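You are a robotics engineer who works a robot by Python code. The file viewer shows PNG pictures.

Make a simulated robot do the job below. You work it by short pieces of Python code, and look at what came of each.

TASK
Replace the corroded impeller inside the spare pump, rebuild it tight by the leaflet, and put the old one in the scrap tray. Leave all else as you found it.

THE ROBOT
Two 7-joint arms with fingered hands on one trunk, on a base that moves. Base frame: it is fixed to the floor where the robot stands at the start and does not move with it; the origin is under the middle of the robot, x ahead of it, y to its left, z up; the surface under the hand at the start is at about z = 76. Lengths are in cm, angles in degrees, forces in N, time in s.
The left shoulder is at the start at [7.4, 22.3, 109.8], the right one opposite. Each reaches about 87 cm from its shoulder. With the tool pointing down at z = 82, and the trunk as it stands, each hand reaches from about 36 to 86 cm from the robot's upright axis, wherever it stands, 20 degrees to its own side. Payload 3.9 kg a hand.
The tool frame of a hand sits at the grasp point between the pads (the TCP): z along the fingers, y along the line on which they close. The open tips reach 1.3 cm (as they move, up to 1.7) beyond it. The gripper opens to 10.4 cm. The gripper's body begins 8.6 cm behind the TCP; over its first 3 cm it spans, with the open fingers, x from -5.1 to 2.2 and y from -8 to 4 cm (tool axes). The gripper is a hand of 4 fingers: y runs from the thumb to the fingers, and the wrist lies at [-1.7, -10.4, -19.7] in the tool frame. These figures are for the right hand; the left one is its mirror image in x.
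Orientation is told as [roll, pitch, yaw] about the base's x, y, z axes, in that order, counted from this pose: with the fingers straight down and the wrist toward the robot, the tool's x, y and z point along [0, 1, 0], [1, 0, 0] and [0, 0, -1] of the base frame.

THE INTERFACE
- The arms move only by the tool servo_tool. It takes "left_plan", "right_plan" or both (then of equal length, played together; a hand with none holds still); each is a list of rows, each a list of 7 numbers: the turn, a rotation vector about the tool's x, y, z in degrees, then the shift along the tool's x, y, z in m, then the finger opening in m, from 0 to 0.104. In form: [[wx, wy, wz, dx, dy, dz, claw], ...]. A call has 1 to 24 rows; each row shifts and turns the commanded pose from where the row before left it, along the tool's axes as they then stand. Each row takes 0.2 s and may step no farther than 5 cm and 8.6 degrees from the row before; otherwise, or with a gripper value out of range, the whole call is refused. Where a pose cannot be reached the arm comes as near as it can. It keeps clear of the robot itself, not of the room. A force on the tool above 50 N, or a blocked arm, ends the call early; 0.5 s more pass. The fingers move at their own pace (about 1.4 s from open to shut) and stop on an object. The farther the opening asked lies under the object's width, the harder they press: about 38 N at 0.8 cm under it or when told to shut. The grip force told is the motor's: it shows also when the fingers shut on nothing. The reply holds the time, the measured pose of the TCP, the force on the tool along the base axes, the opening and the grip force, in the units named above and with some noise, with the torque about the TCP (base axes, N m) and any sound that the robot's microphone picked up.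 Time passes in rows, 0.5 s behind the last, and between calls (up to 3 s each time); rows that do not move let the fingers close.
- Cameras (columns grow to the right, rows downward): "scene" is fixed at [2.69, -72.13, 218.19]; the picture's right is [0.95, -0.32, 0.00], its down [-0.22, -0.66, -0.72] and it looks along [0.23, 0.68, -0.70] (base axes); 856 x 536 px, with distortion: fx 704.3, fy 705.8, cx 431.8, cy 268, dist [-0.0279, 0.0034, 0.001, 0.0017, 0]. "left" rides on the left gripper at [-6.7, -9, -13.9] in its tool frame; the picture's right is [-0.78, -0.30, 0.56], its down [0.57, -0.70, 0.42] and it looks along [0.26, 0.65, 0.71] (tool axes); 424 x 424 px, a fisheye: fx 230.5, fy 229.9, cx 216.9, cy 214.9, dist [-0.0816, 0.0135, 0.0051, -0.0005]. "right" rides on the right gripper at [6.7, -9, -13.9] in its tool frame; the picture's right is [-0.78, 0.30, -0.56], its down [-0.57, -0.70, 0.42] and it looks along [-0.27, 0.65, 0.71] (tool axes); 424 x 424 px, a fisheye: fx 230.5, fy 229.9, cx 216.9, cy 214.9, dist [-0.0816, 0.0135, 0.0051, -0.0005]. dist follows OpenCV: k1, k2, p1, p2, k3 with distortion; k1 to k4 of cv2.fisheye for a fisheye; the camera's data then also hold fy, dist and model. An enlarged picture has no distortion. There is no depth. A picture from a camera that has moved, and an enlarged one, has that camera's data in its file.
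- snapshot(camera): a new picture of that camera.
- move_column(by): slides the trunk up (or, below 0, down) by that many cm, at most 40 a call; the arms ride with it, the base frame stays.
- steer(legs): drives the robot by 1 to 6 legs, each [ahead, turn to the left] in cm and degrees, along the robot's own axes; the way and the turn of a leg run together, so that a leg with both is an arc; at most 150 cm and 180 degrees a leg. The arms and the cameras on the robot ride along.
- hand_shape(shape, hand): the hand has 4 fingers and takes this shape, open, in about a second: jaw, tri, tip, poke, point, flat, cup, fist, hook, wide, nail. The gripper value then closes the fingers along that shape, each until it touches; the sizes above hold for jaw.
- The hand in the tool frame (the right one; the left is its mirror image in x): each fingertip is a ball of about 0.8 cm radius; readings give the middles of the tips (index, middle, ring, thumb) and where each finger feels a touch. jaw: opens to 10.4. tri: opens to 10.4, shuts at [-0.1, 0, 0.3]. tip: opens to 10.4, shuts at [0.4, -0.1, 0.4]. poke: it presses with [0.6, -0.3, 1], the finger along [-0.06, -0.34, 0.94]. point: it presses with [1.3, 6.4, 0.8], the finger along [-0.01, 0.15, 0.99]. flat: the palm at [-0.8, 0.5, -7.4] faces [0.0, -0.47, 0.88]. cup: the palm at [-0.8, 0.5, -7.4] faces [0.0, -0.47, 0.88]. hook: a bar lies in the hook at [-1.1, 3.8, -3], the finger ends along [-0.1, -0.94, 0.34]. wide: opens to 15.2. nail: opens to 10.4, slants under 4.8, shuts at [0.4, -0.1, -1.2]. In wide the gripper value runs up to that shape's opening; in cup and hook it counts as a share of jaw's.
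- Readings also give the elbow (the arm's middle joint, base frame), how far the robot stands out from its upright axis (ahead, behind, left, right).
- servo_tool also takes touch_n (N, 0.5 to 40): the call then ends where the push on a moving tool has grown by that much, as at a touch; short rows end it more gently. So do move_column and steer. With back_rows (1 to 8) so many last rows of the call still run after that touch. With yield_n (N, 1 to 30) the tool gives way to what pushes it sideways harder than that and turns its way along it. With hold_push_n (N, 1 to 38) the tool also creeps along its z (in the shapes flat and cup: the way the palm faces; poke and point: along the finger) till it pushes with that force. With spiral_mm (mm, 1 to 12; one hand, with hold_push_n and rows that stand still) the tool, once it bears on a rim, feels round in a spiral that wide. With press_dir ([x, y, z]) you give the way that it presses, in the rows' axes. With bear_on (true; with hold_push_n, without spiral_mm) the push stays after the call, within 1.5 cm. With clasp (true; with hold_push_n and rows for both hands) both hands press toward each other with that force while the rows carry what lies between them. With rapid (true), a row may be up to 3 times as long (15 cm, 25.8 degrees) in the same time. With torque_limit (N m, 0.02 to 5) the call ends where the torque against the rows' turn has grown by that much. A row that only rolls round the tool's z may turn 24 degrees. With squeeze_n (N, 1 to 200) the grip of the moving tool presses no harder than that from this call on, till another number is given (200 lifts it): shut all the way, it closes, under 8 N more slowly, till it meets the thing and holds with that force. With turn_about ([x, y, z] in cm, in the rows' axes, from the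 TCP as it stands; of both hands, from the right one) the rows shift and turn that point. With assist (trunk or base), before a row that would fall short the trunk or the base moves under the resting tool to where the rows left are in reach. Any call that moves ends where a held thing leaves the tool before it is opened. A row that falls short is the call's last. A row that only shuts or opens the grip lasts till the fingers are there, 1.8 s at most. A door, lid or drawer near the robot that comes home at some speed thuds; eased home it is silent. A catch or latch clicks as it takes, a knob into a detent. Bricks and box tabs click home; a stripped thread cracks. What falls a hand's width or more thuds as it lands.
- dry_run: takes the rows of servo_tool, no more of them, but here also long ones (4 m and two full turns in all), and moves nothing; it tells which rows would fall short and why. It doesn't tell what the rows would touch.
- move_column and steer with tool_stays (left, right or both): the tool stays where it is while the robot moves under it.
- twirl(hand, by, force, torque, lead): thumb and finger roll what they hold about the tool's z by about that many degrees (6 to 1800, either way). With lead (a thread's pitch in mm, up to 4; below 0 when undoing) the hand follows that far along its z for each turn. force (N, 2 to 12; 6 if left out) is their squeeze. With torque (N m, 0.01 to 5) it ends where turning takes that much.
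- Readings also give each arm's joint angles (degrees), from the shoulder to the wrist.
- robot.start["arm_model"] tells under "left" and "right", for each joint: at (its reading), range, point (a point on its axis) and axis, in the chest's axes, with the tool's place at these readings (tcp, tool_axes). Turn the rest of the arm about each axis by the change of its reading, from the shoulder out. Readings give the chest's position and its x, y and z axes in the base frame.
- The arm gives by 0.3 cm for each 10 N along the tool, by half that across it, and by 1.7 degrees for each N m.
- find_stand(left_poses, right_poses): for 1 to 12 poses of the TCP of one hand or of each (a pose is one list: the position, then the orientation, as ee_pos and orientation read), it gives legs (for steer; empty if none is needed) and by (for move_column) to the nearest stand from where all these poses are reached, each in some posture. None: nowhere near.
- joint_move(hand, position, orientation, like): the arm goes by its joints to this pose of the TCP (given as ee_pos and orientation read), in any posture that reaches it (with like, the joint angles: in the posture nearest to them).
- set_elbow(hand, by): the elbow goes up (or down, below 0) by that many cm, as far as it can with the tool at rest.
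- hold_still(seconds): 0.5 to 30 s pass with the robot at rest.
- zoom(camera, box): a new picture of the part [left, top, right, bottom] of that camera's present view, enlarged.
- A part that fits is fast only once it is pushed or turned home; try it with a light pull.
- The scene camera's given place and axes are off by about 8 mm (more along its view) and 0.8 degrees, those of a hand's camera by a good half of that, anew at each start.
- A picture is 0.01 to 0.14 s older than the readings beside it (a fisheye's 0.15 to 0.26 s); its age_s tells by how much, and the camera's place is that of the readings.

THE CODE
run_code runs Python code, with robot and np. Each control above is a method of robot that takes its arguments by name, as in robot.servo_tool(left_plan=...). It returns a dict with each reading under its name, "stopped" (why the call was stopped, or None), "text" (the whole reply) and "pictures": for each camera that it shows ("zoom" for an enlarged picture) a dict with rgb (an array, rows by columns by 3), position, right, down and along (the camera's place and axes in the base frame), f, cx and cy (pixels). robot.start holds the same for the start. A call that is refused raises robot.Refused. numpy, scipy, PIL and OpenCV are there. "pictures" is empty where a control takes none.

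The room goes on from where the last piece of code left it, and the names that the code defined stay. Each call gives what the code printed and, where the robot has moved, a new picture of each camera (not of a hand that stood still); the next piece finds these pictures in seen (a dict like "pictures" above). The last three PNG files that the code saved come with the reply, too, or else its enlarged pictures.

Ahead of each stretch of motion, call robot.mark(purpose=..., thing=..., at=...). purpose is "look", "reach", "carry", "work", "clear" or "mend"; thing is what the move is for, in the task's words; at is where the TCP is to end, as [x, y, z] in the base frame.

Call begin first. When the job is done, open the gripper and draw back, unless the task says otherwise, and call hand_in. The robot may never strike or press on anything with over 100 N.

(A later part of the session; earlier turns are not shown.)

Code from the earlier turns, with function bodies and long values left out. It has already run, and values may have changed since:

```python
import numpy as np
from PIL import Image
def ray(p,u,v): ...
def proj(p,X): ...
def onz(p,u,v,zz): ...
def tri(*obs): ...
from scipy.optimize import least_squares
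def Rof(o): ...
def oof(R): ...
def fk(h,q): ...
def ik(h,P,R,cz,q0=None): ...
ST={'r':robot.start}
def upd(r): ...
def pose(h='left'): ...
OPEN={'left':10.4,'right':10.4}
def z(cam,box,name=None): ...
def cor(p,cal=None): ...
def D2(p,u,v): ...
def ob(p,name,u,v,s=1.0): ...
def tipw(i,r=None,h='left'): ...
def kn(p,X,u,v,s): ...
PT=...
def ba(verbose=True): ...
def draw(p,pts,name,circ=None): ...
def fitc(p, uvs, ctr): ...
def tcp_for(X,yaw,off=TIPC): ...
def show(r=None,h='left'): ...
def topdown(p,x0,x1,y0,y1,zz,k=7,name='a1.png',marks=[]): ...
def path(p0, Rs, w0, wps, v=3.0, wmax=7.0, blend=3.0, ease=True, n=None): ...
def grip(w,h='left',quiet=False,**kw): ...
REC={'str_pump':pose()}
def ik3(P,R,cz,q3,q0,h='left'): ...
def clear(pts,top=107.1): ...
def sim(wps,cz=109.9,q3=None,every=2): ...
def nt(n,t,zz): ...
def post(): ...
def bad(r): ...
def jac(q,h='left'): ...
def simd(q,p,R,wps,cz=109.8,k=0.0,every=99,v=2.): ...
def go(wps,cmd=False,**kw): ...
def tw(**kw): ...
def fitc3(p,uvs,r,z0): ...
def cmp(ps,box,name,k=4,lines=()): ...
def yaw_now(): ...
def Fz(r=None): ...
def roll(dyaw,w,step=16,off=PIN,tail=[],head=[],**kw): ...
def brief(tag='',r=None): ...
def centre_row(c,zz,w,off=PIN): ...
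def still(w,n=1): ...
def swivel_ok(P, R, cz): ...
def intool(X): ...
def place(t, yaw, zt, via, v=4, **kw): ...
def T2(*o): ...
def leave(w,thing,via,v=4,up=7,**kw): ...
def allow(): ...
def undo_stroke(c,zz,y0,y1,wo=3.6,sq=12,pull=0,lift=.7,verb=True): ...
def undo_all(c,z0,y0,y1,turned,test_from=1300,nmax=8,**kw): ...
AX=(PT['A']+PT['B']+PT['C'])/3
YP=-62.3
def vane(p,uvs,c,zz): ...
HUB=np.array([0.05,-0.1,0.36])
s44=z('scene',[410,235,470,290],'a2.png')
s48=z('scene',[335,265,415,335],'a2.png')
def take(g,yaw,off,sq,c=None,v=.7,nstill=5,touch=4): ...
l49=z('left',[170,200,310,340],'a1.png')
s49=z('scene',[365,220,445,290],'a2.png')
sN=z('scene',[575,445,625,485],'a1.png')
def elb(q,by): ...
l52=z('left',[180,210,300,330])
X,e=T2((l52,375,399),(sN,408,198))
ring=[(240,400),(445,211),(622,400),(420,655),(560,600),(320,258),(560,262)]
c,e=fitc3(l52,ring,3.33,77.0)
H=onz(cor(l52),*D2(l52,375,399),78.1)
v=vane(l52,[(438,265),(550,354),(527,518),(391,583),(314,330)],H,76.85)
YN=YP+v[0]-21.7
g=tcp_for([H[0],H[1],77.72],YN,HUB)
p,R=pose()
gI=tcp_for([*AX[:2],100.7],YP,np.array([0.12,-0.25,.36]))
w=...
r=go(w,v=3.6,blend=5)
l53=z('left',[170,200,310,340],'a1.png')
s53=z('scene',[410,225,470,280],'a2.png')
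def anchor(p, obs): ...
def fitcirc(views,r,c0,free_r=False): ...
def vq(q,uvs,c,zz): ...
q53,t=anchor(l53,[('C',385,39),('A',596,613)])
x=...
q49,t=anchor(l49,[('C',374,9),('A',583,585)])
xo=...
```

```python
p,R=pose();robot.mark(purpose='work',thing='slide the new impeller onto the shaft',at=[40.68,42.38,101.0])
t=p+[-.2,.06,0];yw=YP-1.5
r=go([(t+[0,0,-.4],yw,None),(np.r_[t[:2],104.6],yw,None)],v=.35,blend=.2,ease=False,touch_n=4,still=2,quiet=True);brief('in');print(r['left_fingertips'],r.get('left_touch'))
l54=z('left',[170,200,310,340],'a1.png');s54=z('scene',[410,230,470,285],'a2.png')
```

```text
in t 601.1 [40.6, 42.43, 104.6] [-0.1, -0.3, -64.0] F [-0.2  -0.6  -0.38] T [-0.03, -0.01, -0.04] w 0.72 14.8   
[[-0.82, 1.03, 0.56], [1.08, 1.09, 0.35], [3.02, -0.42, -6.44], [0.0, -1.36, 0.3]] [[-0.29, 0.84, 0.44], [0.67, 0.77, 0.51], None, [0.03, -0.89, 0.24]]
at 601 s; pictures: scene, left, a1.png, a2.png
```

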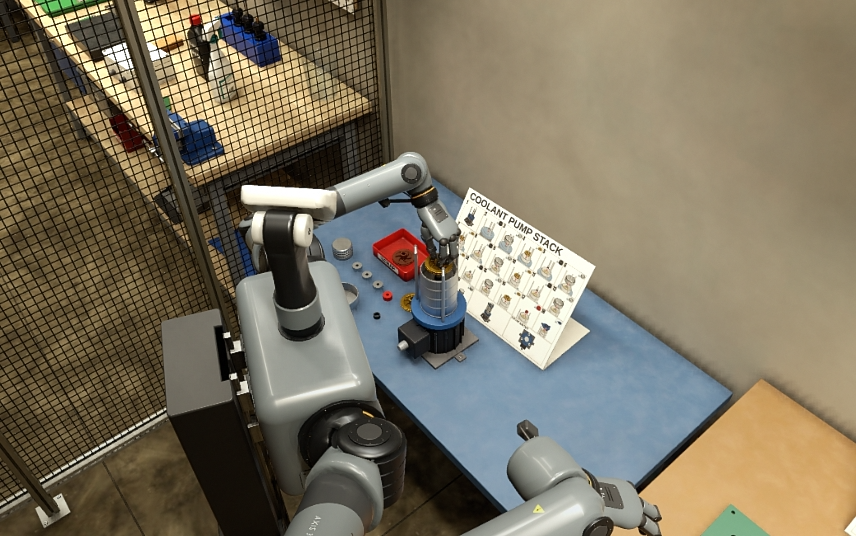

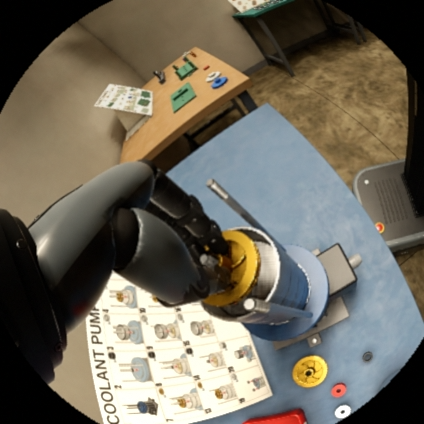

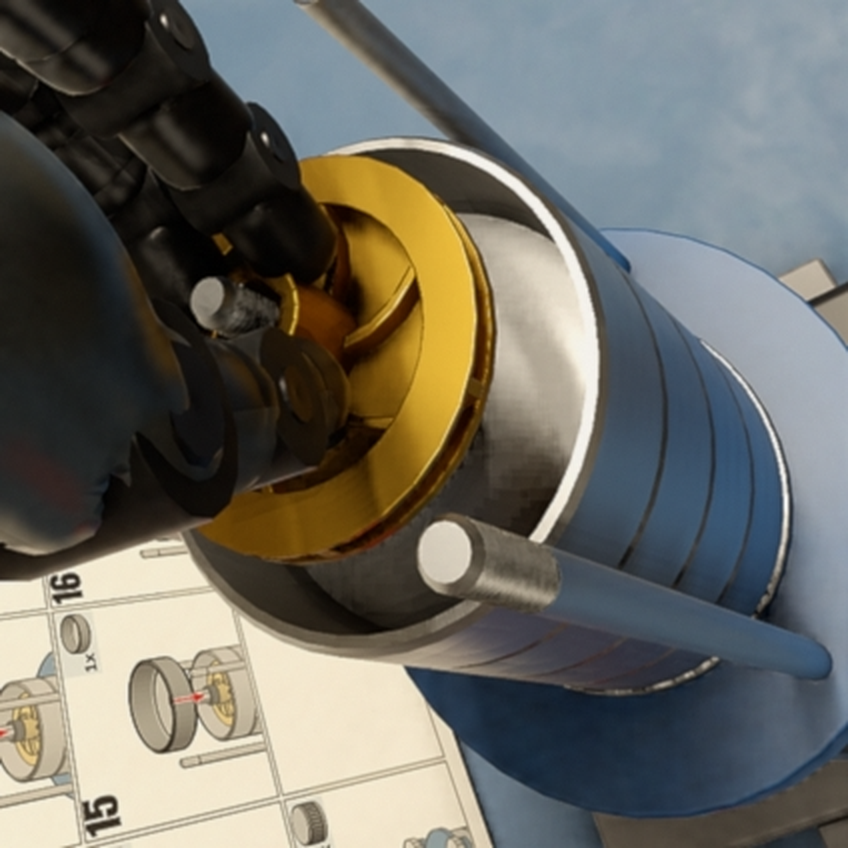

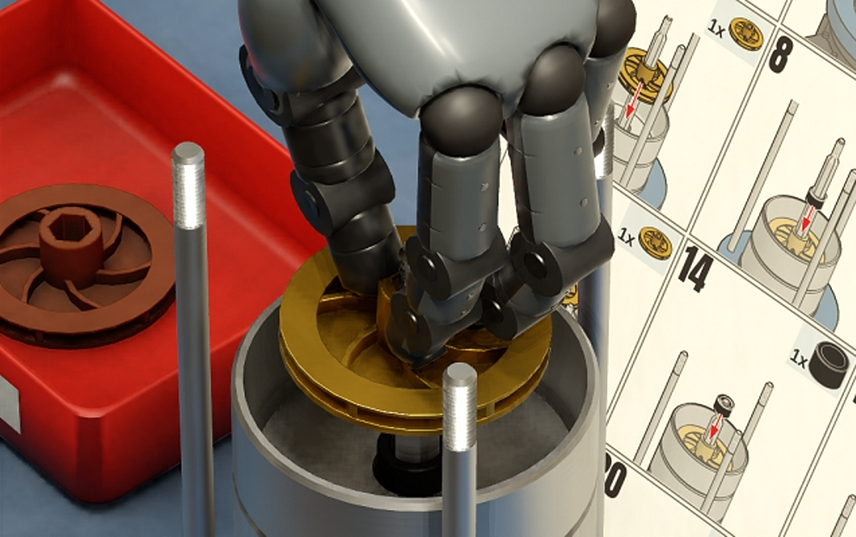

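```python
p,R=pose()
r=go([(np.r_[p[:2],101.6],R,None),],v=.5,ease=False,touch_n=5,quiet=True);brief('in')
if not bad(r):
    r=go([(np.r_[p[:2],100.3],R,None),],v=.2,ease=False,touch_n=5,quiet=True,cmd=True);brief('seat');print(r['left_fingertips'],r.get('left_touch'))
l55=z('left',[170,200,310,340],'a1.png');s55=z('scene',[410,235,470,290],'a2.png')
```

```text
in t 602.7 [40.53, 42.45, 101.64] [0.0, -0.4, -63.9] F [0.7 1.1 0.2] T [-0.04, 0.01, -0.02] w 0.72 15.1   
t 604.4 pos [40.54, 42.38, 101.08] ori [0.0, -0.4, -63.9] F [1.1, 2.0, 1.4] T [-0.01, -0.03, 0.03] w 0.73 gf 15.1 stop stopped in row 6 (left hand): the force on the tool changed by as much as was asked; the commanded pose now lies on the row's line, as far along as the tool got
   > left_touch: [[-0.36, 0.62, 0.37], [0.66, 0.79, 0.62], -, [-0.01, -0.92, 0.31]]
   > stopped in row 6 (left hand): the force on the tool changed by as much as was asked; the commanded pose now lies on the row's line, as far along as the tool got
seat t 604.4 [40.54, 42.38, 101.08] [0.0, -0.4, -63.9] F [1.1 2.  1.4] T [-0.01, -0.03, 0.03] w 0.73 15.1  stopped in row 6 (left hand): the force on the tool changed by as much as was asked; the commanded pose now lies on the row's line, as far along as the tool got 
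[[-0.79, 0.82, 0.46], [1.08, 1.0, 0.33], [3.02, -0.42, -6.44], [-0.05, -1.47, 0.25]] [[-0.36, 0.62, 0.37], [0.66, 0.79, 0.62], None, [-0.01, -0.92, 0.31]]
at 604 s; pictures: scene, left, a1.png, a2.png
```

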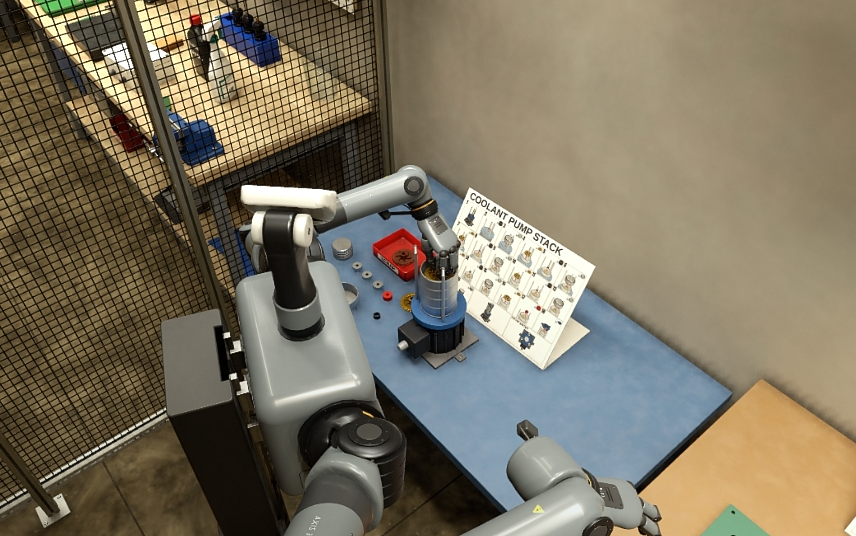

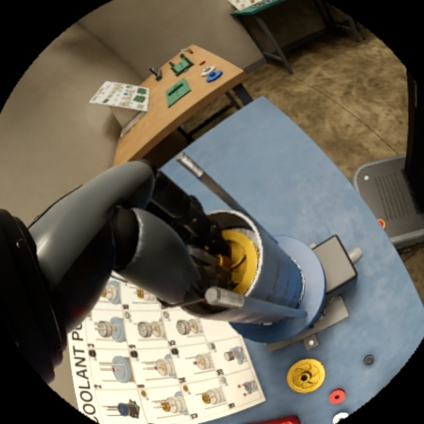

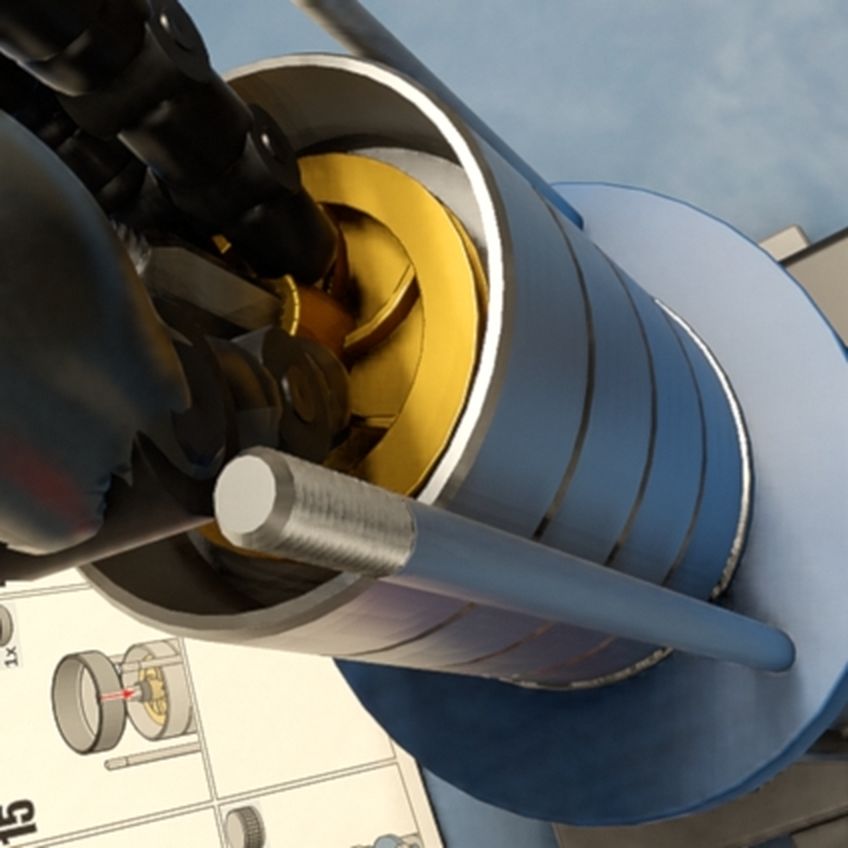

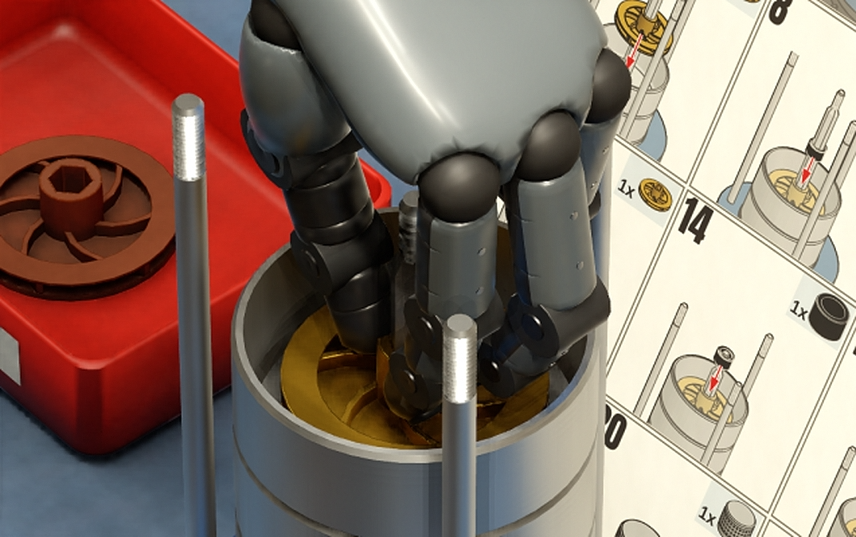

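```python
p,R=pose();robot.mark(purpose='clear',thing='new impeller',at=(p+[0,0,11]).tolist())
r=upd(robot.servo_tool(left_plan=[[0,0,0,0,-.0008,0,.02]]+still(2.0,1)));OPEN['left']=2.0;brief('open');print(r.get('left_touch'))
p,R=pose();ps,Rs=REC['sp_tab']
w=[(p+[0,0,7],R,None),(p+[0,0,12],YP+2,2.8),((34,53,111),-25,None),(ps+[0,0,25.5],-2.3,None)]
simd(ST['r']['left_joint angles'],p,R,w,cz=132.1,k=.005,every=8)
robot.mark(purpose='reach',thing='spacer',at=ps.tolist())
r=go(w,v=3,blend=4);post()
s56=z('scene',[410,235,470,290],'a2.png')
if not bad(r):
    r=upd(robot.move_column(by=-22));brief('column');post()
    l56=z('left',[170,200,310,340]);draw(l56,[],'a1.png',[(ps+Rs@np.array([0.05,-.05,0.05]),.95)])
cmp([s44,s56],(220,180,620,520),'a2.png',2)
```

```text
open t 605.9 [40.54, 42.41, 101.05] [-0.1, -0.3, -64.0] F [-0.1  0.3  1.1] T [0.03, 0.01, 0.0] w 2.16 0.1   
None
[ 39.  46. 112.] [-22.  59.  41. 120.  98. -90. -40.] m 24 4 el [  1.  48. 120.] minclear 15.7 minmargin 24
[ 30.  54. 106.] [-40.  38.  50. 127.  77. -78. -25.] m 17 4 el [ -9.  40. 116.] minclear 15.7 minmargin 17
[ 27.  55. 103.] [-43.  32.  48. 128.  71. -74. -22.] m 16 4 el [-12.  38. 115.] minclear 15.7 minmargin 16
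t 609.2 pos [27.17, 55.01, 102.82] ori [0.2, -0.1, -2.2] F [-0.4, 0.1, -0.5] T [-0.01, -0.03, 0.0] w 2.78 gf 0.0 stop None
   err [ 0.03  0.   -0.02]
   q [-43.3, 32.2, 48.4, 128.5, 70.8, -73.0, -22.5] el [-11.69, 37.67, 115.15] chest 132.22
column t 612.5 [27.11, 55.22, 81.0] [0.2, -0.1, -2.4] F [ 0.4  0.5 -0.2] T [0.03, -0.01, -0.02] w 2.78 0.0   
   q [-43.6, 32.5, 48.5, 128.5, 71.1, -72.9, -22.5] el [-11.77, 37.68, 93.36] chest 110.0
at 612 s; pictures: scene, right, left, a1.png, a2.png
```

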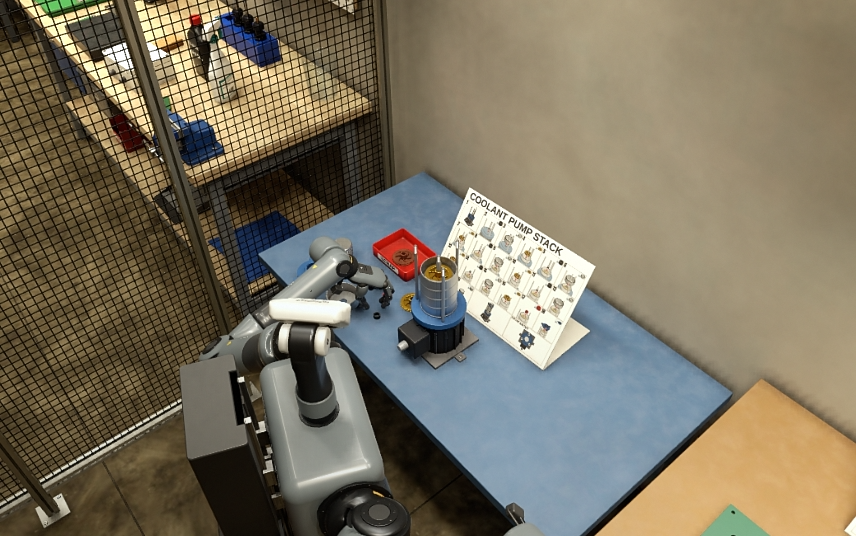

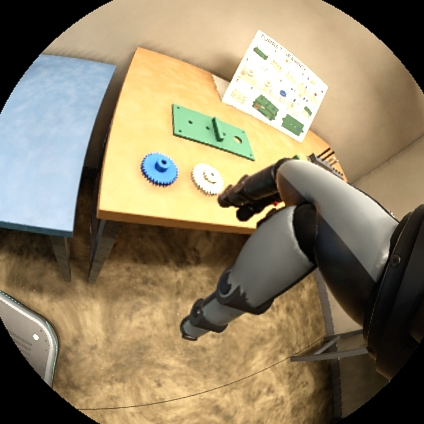

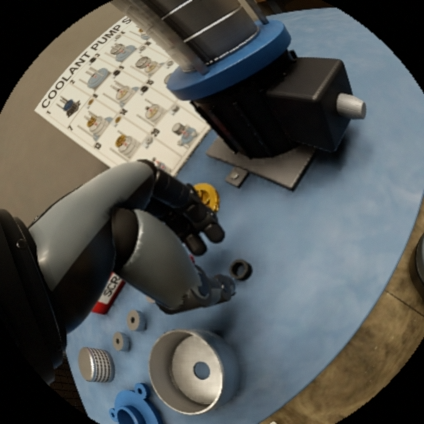

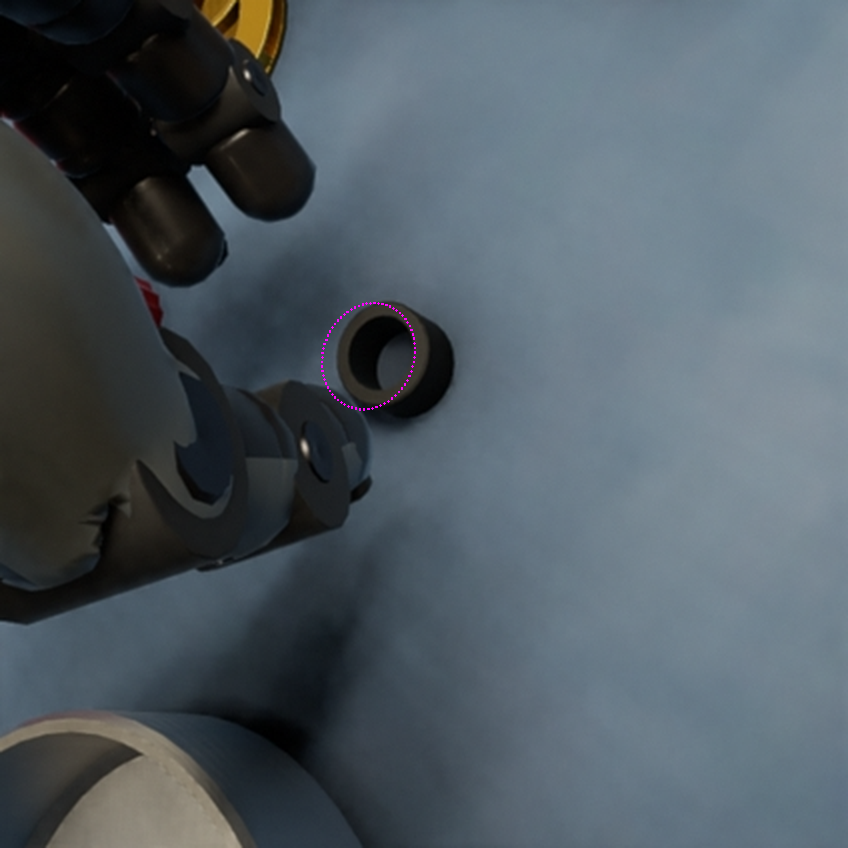

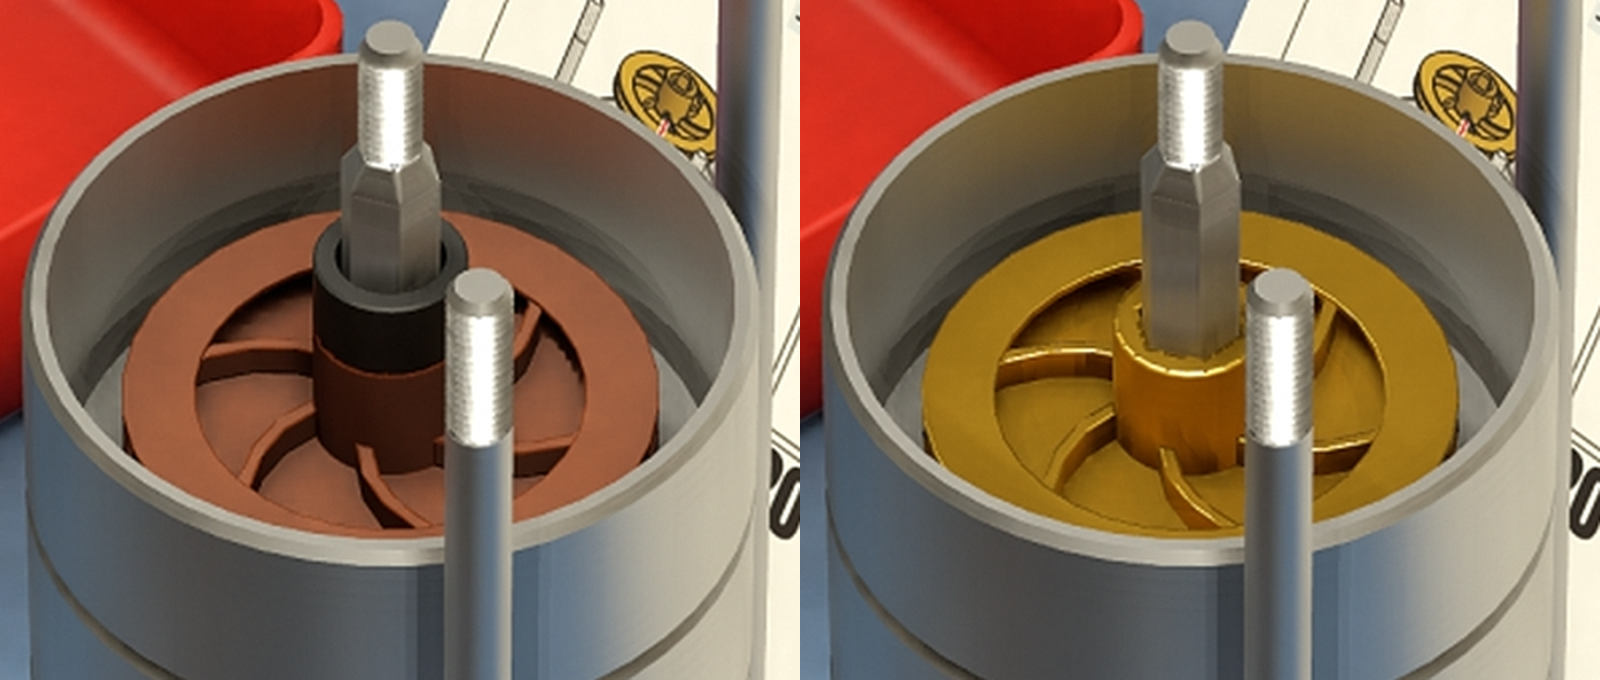

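```python
H=onz(cor(l56),*D2(l56,383,355),77.28);print(H,onz(cor(s48),441,376,77.28))
g=tcp_for([H[0],H[1],77.06],-2.3,HUB)
ok=take(g,-2.3,HUB,10,v=.8)
lsp2=z('left',[170,200,310,340],'a3.png')
if ok and ST['r']['left_grip_width']>.5:
    p,R=pose();gI=tcp_for([*AX[:2],101.9],YP,np.array([0.1,-0.05,.36]))
    robot.mark(purpose='carry',thing='spacer',at=gI.tolist())
    r=go([(p+[0,0,8],R,None),(nt(46,42,96),-4,None),((35,53,111),-25,None),(np.r_[gI[:2],112],YP+2,None),(np.r_[gI[:2],107.8],YP,None)],v=3.8,blend=5);post();print(r['left_fingertips'])
    l57=z('left',[170,200,310,340],'a1.png');s57=z('scene',[410,225,470,280],'a2.png')
```

```text
[26.93 54.8  77.28] [27.25 54.82 77.28]
down t 614.3 [26.89, 54.66, 77.26] [0.2, -0.1, -2.4] F [0.8 0.  1.5] T [0.01, 0.0, 0.0] w 2.78 0.0   
    [[-0.89, 2.23, 0.46], [1.13, 2.16, 0.35], [2.99, -0.69, -5.39], [-0.04, -2.35, 0.3]] [None, None, None, [-0.35, -2.68, 1.29]]
grip t 615.9 [27.05, 54.75, 77.47] [-0.2, 0.1, -2.4] F [0.31 0.   0.01] T [-0.01, -0.02, 0.01] w 1.3 6.7   
    [[-0.83, 1.18, 0.21], [1.07, 1.56, 0.38], [3.0, -0.69, -5.65], [-0.05, -1.4, 0.28]] [[-0.42, 0.73, 0.3], [0.74, 1.06, 0.35], None, [0.11, -0.71, 0.35]]
t 620.0 pos [40.87, 42.27, 107.92] ori [0.0, 0.2, -62.0] F [-0.5, 0.4, -0.5] T [-0.01, 0.01, 0.0] w 1.11 gf 10.0 stop None
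   > left_touch: [[-0.43, 0.66, 0.38], [0.78, 1.0, 0.42], -, [0.03, -0.71, 0.41]]
   err [ 0.14 -0.19  0.12]
   q [-21.0, 90.1, 51.7, 106.3, 127.8, -93.1, -40.5] el [5.81, 51.26, 112.41] chest 110.04
[[-0.82, 1.06, 0.32], [1.15, 1.32, 0.46], [2.94, -0.56, -6.42], [-0.02, -1.27, 0.26]]
at 620 s; pictures: scene, left, a3.png, a1.png, a2.png
```

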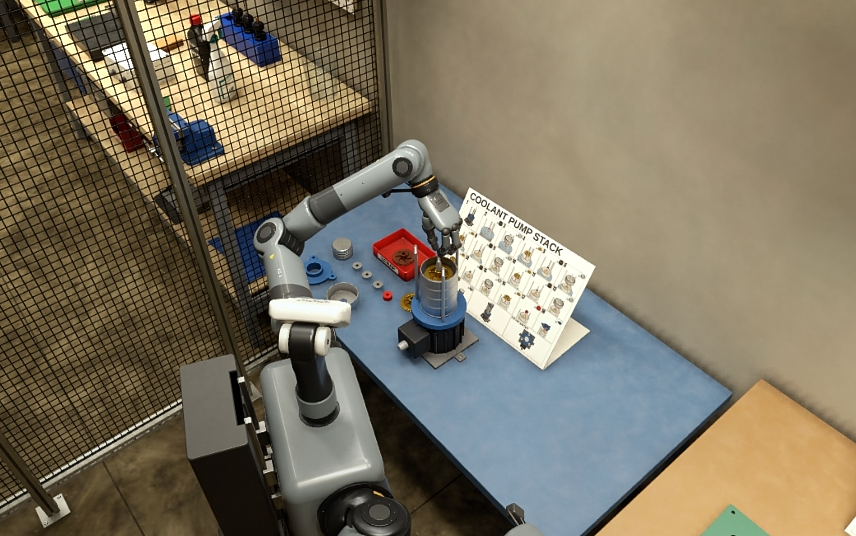

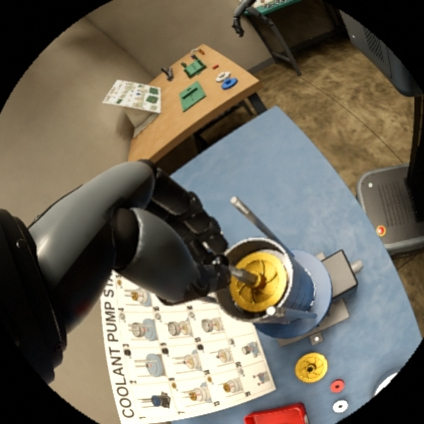

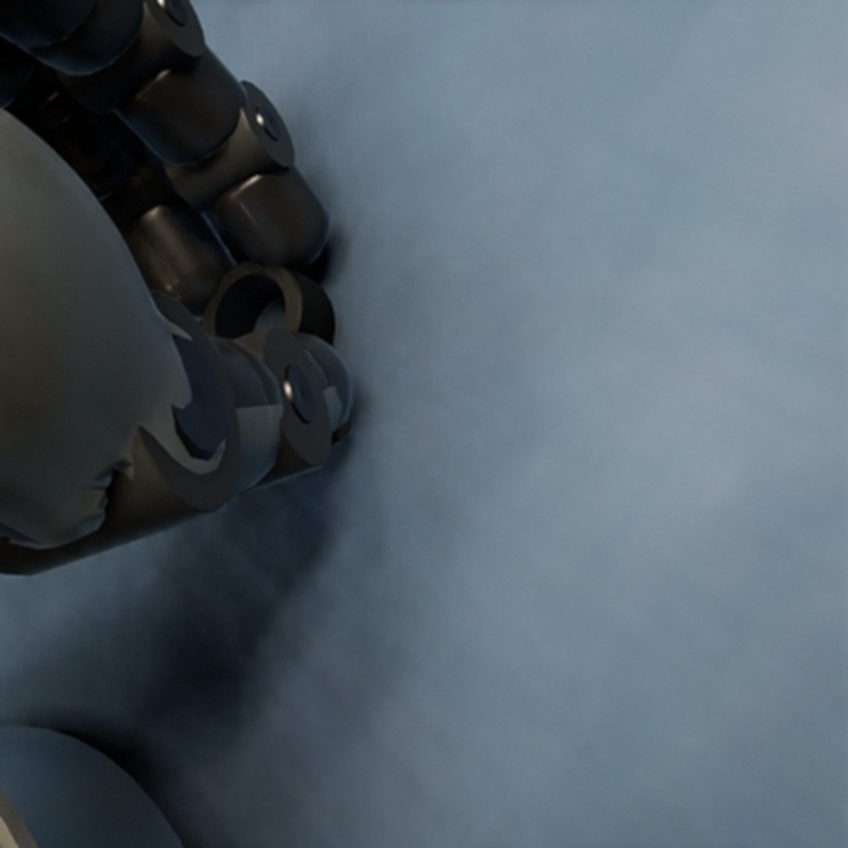

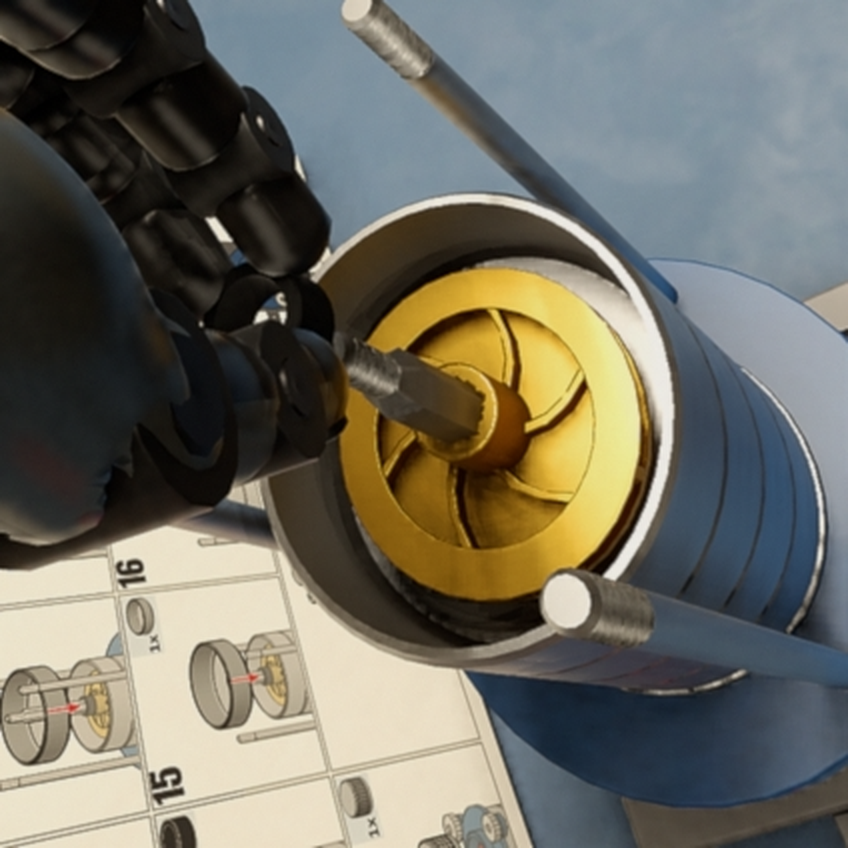

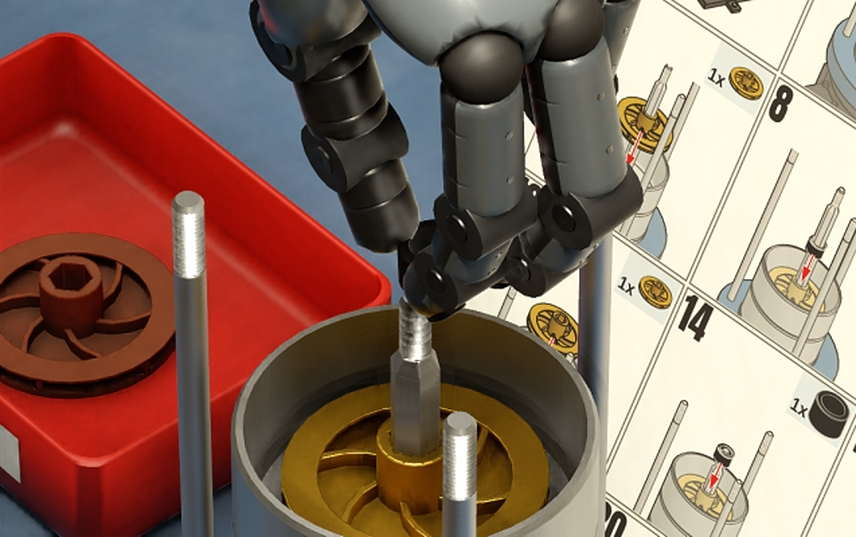

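```python
def bright(p,name,g=.5):
    a=(255*(p['rgb']/255.)**g).astype(np.uint8);im=Image.fromarray(a)
    if p['cam']!='scene': im=im.resize((848,848),Image.LANCZOS)
    im.save(name)
l58=z('left',[200,240,245,285]);bright(l58,'a1.png');s58=z('scene',[428,245,452,265]);bright(s58,'a2.png',.6)
```

```text
at 620 s; pictures: a1.png, a2.png
```

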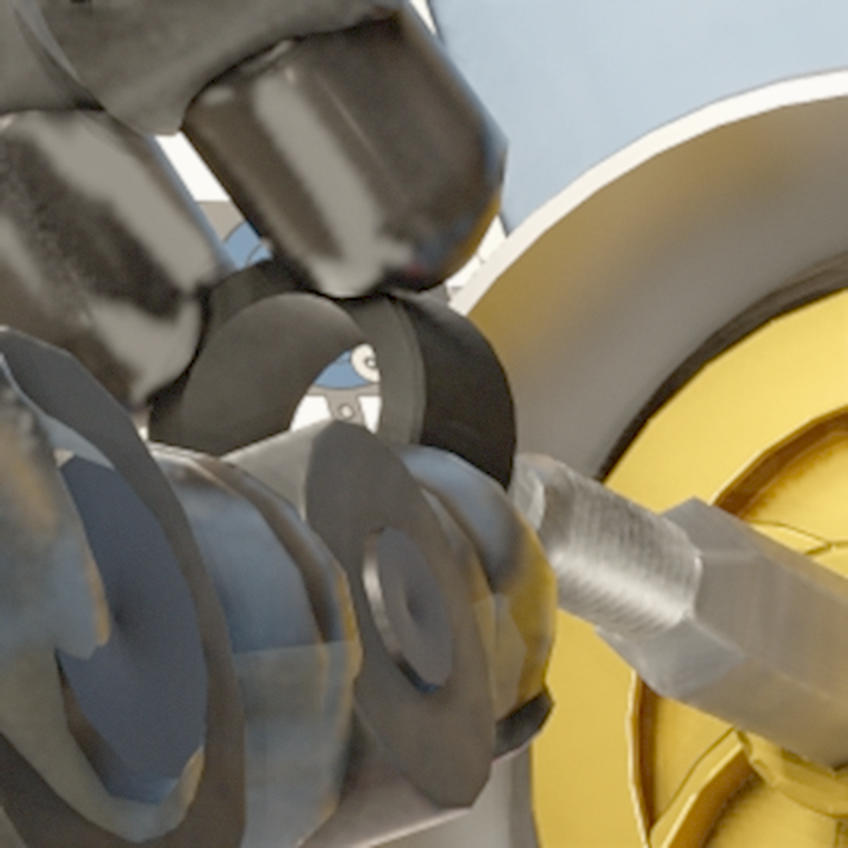

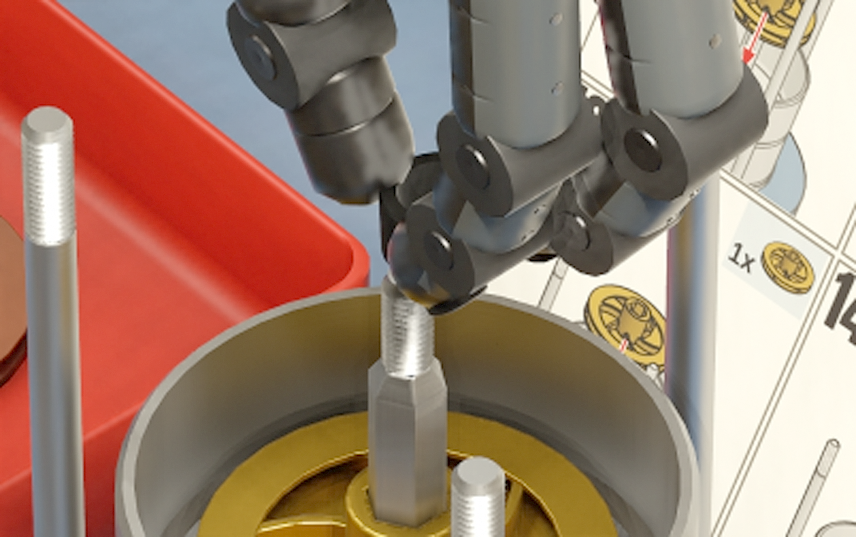

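```python
_,t=anchor(l57,[('C',358,9),('A',567,602)]);print(t)
q58=cor(l58);q58['position']=q58['position']+t
x=fitcirc([(q58,[(149,430),(170,360),(215,283),(270,260),(395,298),(422,370),(420,440)]),(cor(s58),[(379,203),(420,155),(437,153)])],.95,np.r_[AX[:2],107.9])
x2=fitcirc([(q58,[(183,425),(205,350),(250,305),(300,292),(360,325),(380,400)]),(cor(s58),[(396,200),(408,175),(437,163)])],.68,x[:3],True)
print(intool(x[:3]))
```

```text
[ 0.02 -0.07 -0.05]
centre [ 41.27  42.4  107.4 ] off axis [ 0.47 -0.15] lean deg [-0.37  1.72] r 0.95 res 0.045
centre [ 41.23  42.34 107.48] off axis [ 0.43 -0.21] lean deg [-7.7  -1.78] r 0.63 res 0.013
[0.41 0.08 0.52]
at 620 s; pictures: none, as the robot has not moved
```

```python
p,R=pose();t=p+[-.41,.16,0]
robot.mark(purpose='work',thing='slide the spacer onto the shaft',at=[t[0],t[1],102.5])
r=go([(t+[0,0,-.2],R,None),(np.r_[t[:2],103.0],R,None)],v=.35,blend=.15,ease=False,touch_n=3,quiet=True);brief('in');print(r.get('left_touch'))
if not bad(r):
    r=go([(np.r_[t[:2],101.9],R,None)],v=.2,ease=False,touch_n=3,quiet=True,cmd=True);brief('seat');print(r.get('left_touch'))
l59=z('left',[170,200,310,340]);bright(l59,'a1.png',.7);s59=z('scene',[410,235,470,290],'a2.png')
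```

```text
t 623.3 pos [40.52, 42.45, 103.69] ori [-0.1, 0.1, -61.8] F [-1.0, -1.0, -1.0] T [0.0, 0.03, 0.0] w 1.04 gf 9.8 stop stopped in row 14 (left hand): the force on the tool changed by as much as was asked; the commanded pose now lies on the row's line, as far along as the tool got
   > left_touch: [[-0.34, 0.61, 0.4], [0.89, 0.93, 0.4], -, [0.14, -0.71, 0.5]]
   > stopped in row 14 (left hand): the force on the tool changed by as much as was asked; the commanded pose now lies on the row's line, as far along as the tool got
in t 623.3 [40.52, 42.45, 103.69] [-0.1, 0.1, -61.8] F [-1. -1. -1.] T [0.0, 0.03, 0.0] w 1.04 9.8  stopped in row 14 (left hand): the force on the tool changed by as much as was asked; the commanded pose now lies on the row's line, as far along as the tool got 
[[-0.34, 0.61, 0.4], [0.89, 0.93, 0.4], None, [0.14, -0.71, 0.5]]
at 623 s; pictures: scene, left, a1.png, a2.png
```

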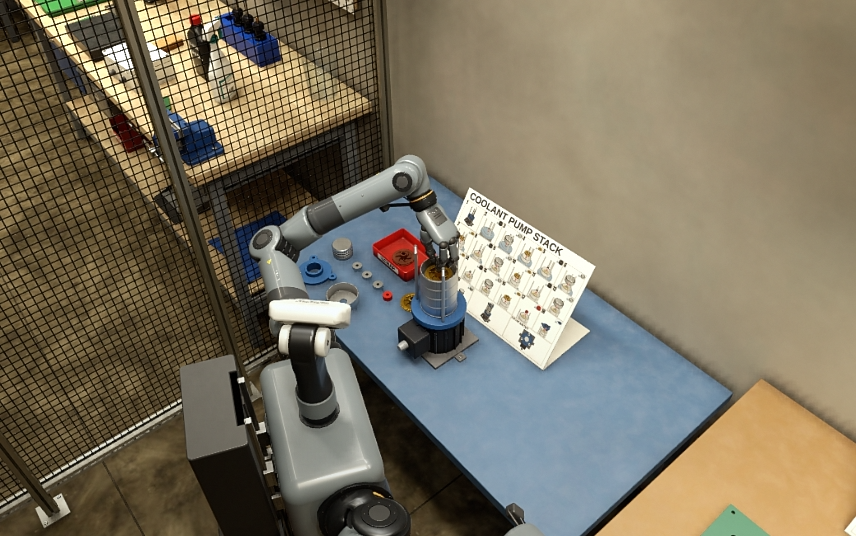

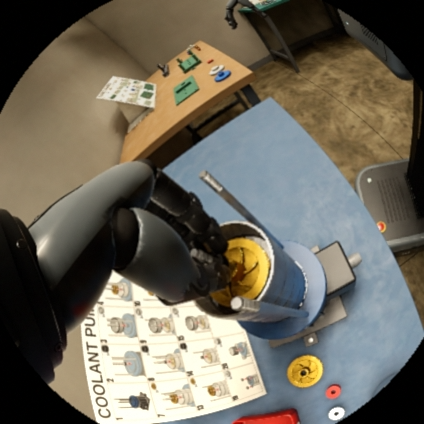

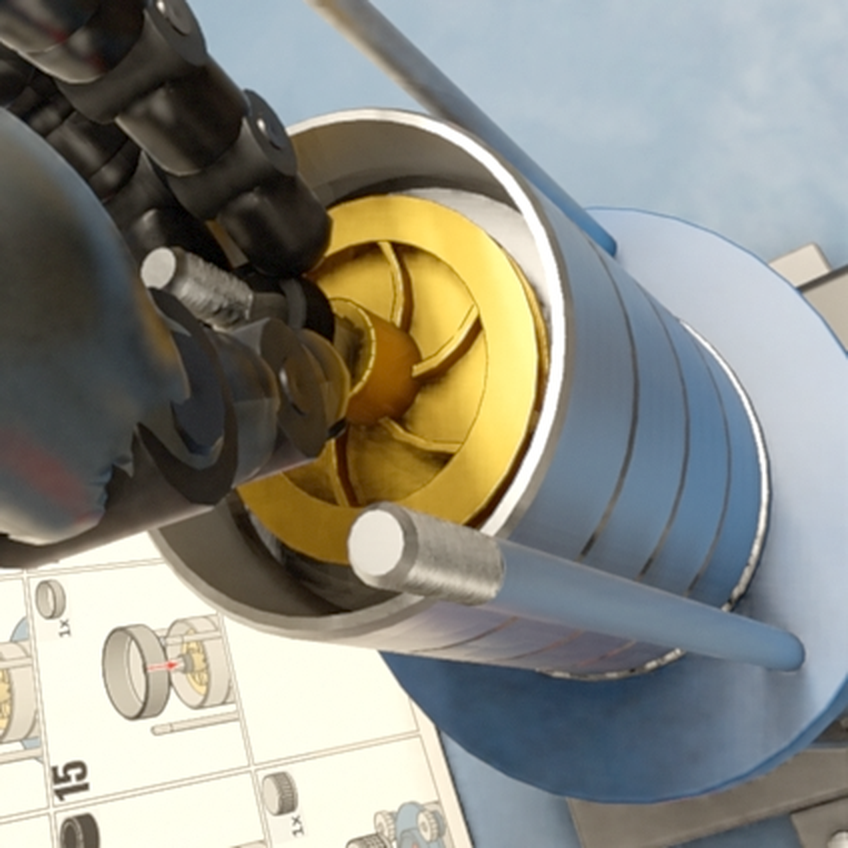

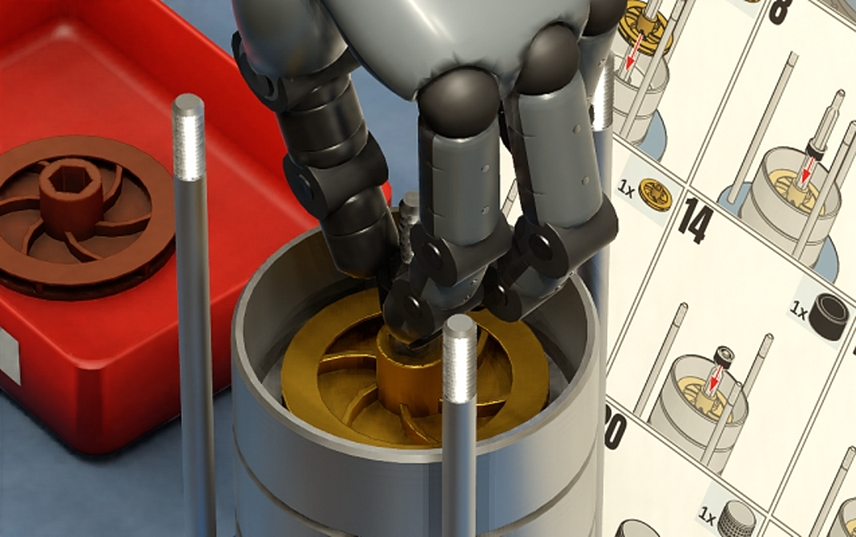

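```python
p,R=pose()
r=go([(np.r_[p[:2]+[-.05,-.03],101.9],R,None)],v=.2,ease=False,touch_n=4.5,quiet=True);brief('seat')
l59=z('left',[170,200,310,340]);bright(l59,'a1.png',.7)
```

```text
t 625.7 pos [40.5, 42.4, 102.43] ori [0.0, 0.1, -61.8] F [-0.2, 0.6, 1.9] T [0.01, 0.0, -0.01] w 1.03 gf 10.3 stop stopped in row 9 (left hand): the force on the tool changed by as much as was asked; the commanded pose now lies on the row's line, as far along as the tool got
   > left_touch: [[-0.43, 0.69, 0.41], [0.85, 1.0, 0.27], -, [0.07, -0.77, 0.45]]
   > stopped in row 9 (left hand): the force on the tool changed by as much as was asked; the commanded pose now lies on the row's line, as far along as the tool got
seat t 625.7 [40.5, 42.4, 102.43] [0.0, 0.1, -61.8] F [-0.2  0.6  1.9] T [0.01, 0.0, -0.01] w 1.03 10.3  stopped in row 9 (left hand): the force on the tool changed by as much as was asked; the commanded pose now lies on the row's line, as far along as the tool got
at 626 s; pictures: scene, left, a1.png
```

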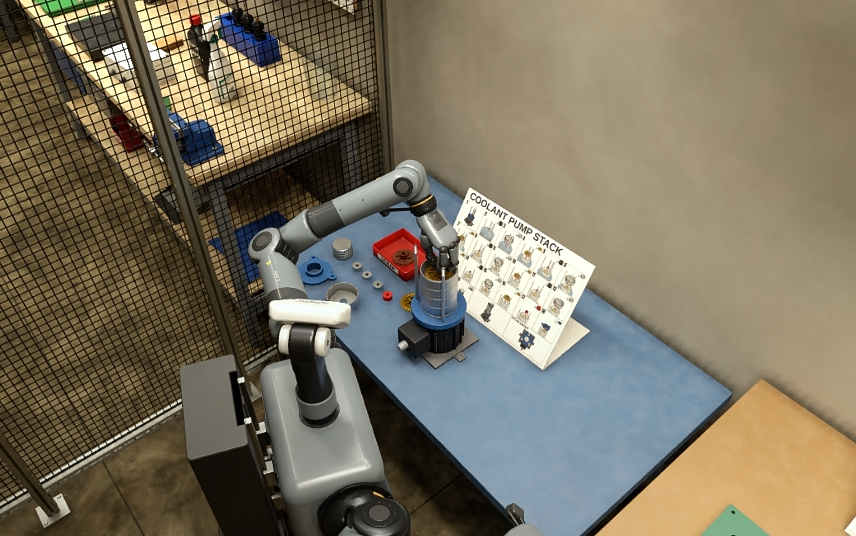

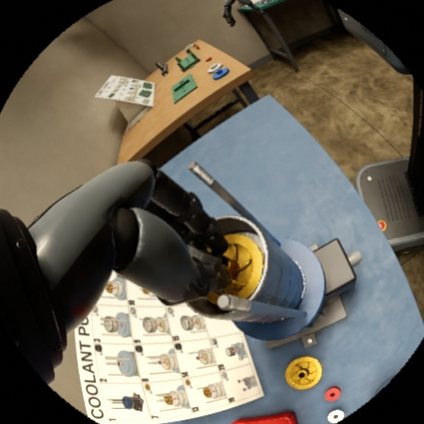

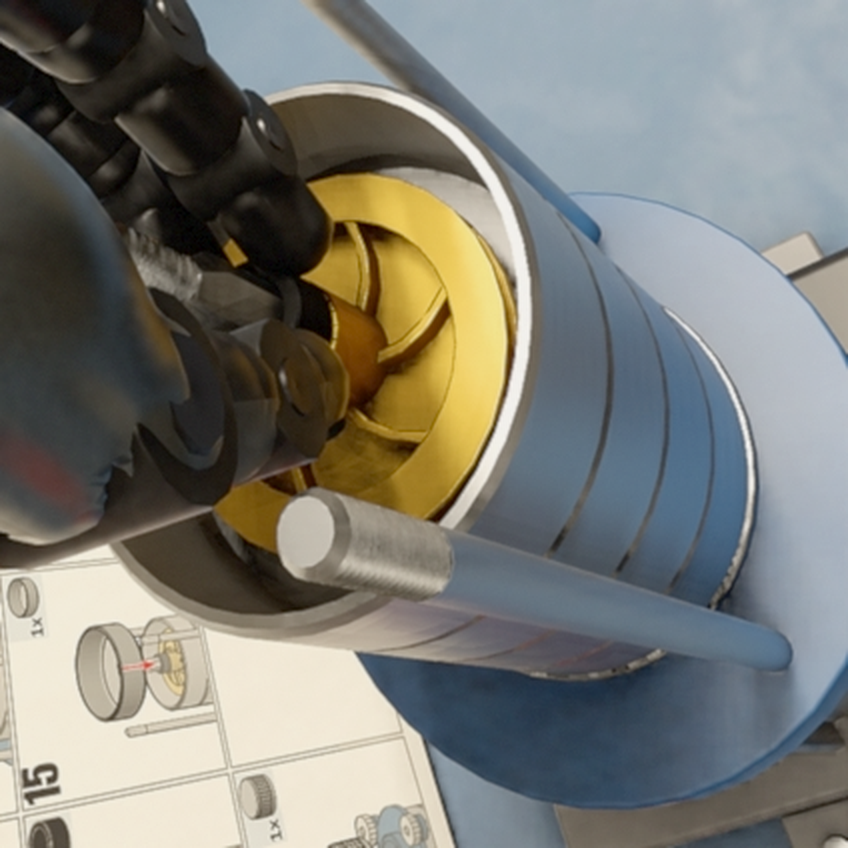

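```python
pc,Rc=REC['c1_tab'];print(pc)
p,R=pose();robot.mark(purpose='clear',thing='spacer',at=(p+[0,0,10]).tolist())
upd(robot.servo_tool(left_plan=still(2.5,2)));OPEN['left']=2.5
robot.mark(purpose='reach',thing='top chamber',at=pc.tolist())
r=go([(p+[0,0,6.5],R,None),(p+[0,0,10],YP+2,None),((33,55,110),-25,10.4),(nt(43,51,96),5,None),(pc+[0,0,8],12,None),(pc+[0,0,3.2],12,None)],v=3.8,blend=4);post()
l60=z('left',[160,170,340,350]);draw(l60,[],'a1.png',[(pc+Rc@np.array([0,-.1,-.72]),4.5)]);s60=z('scene',[410,235,470,290]);cmp([s44,s60],(220,180,620,520),'a2.png',2)
```

```text
[19.89 63.27 78.75]
t 631.4 pos [19.74, 63.46, 82.05] ori [0.1, -0.2, 11.6] F [0.6, 0.0, -0.8] T [0.01, -0.02, 0.01] w 10.39 gf 0.1 stop None
   err [-0.15  0.19  0.1 ]
   q [-41.4, 28.1, 60.9, 119.7, 70.6, -78.3, -24.5] el [-12.02, 36.44, 91.93] chest 109.9
at 631 s; pictures: scene, left, a1.png, a2.png
```

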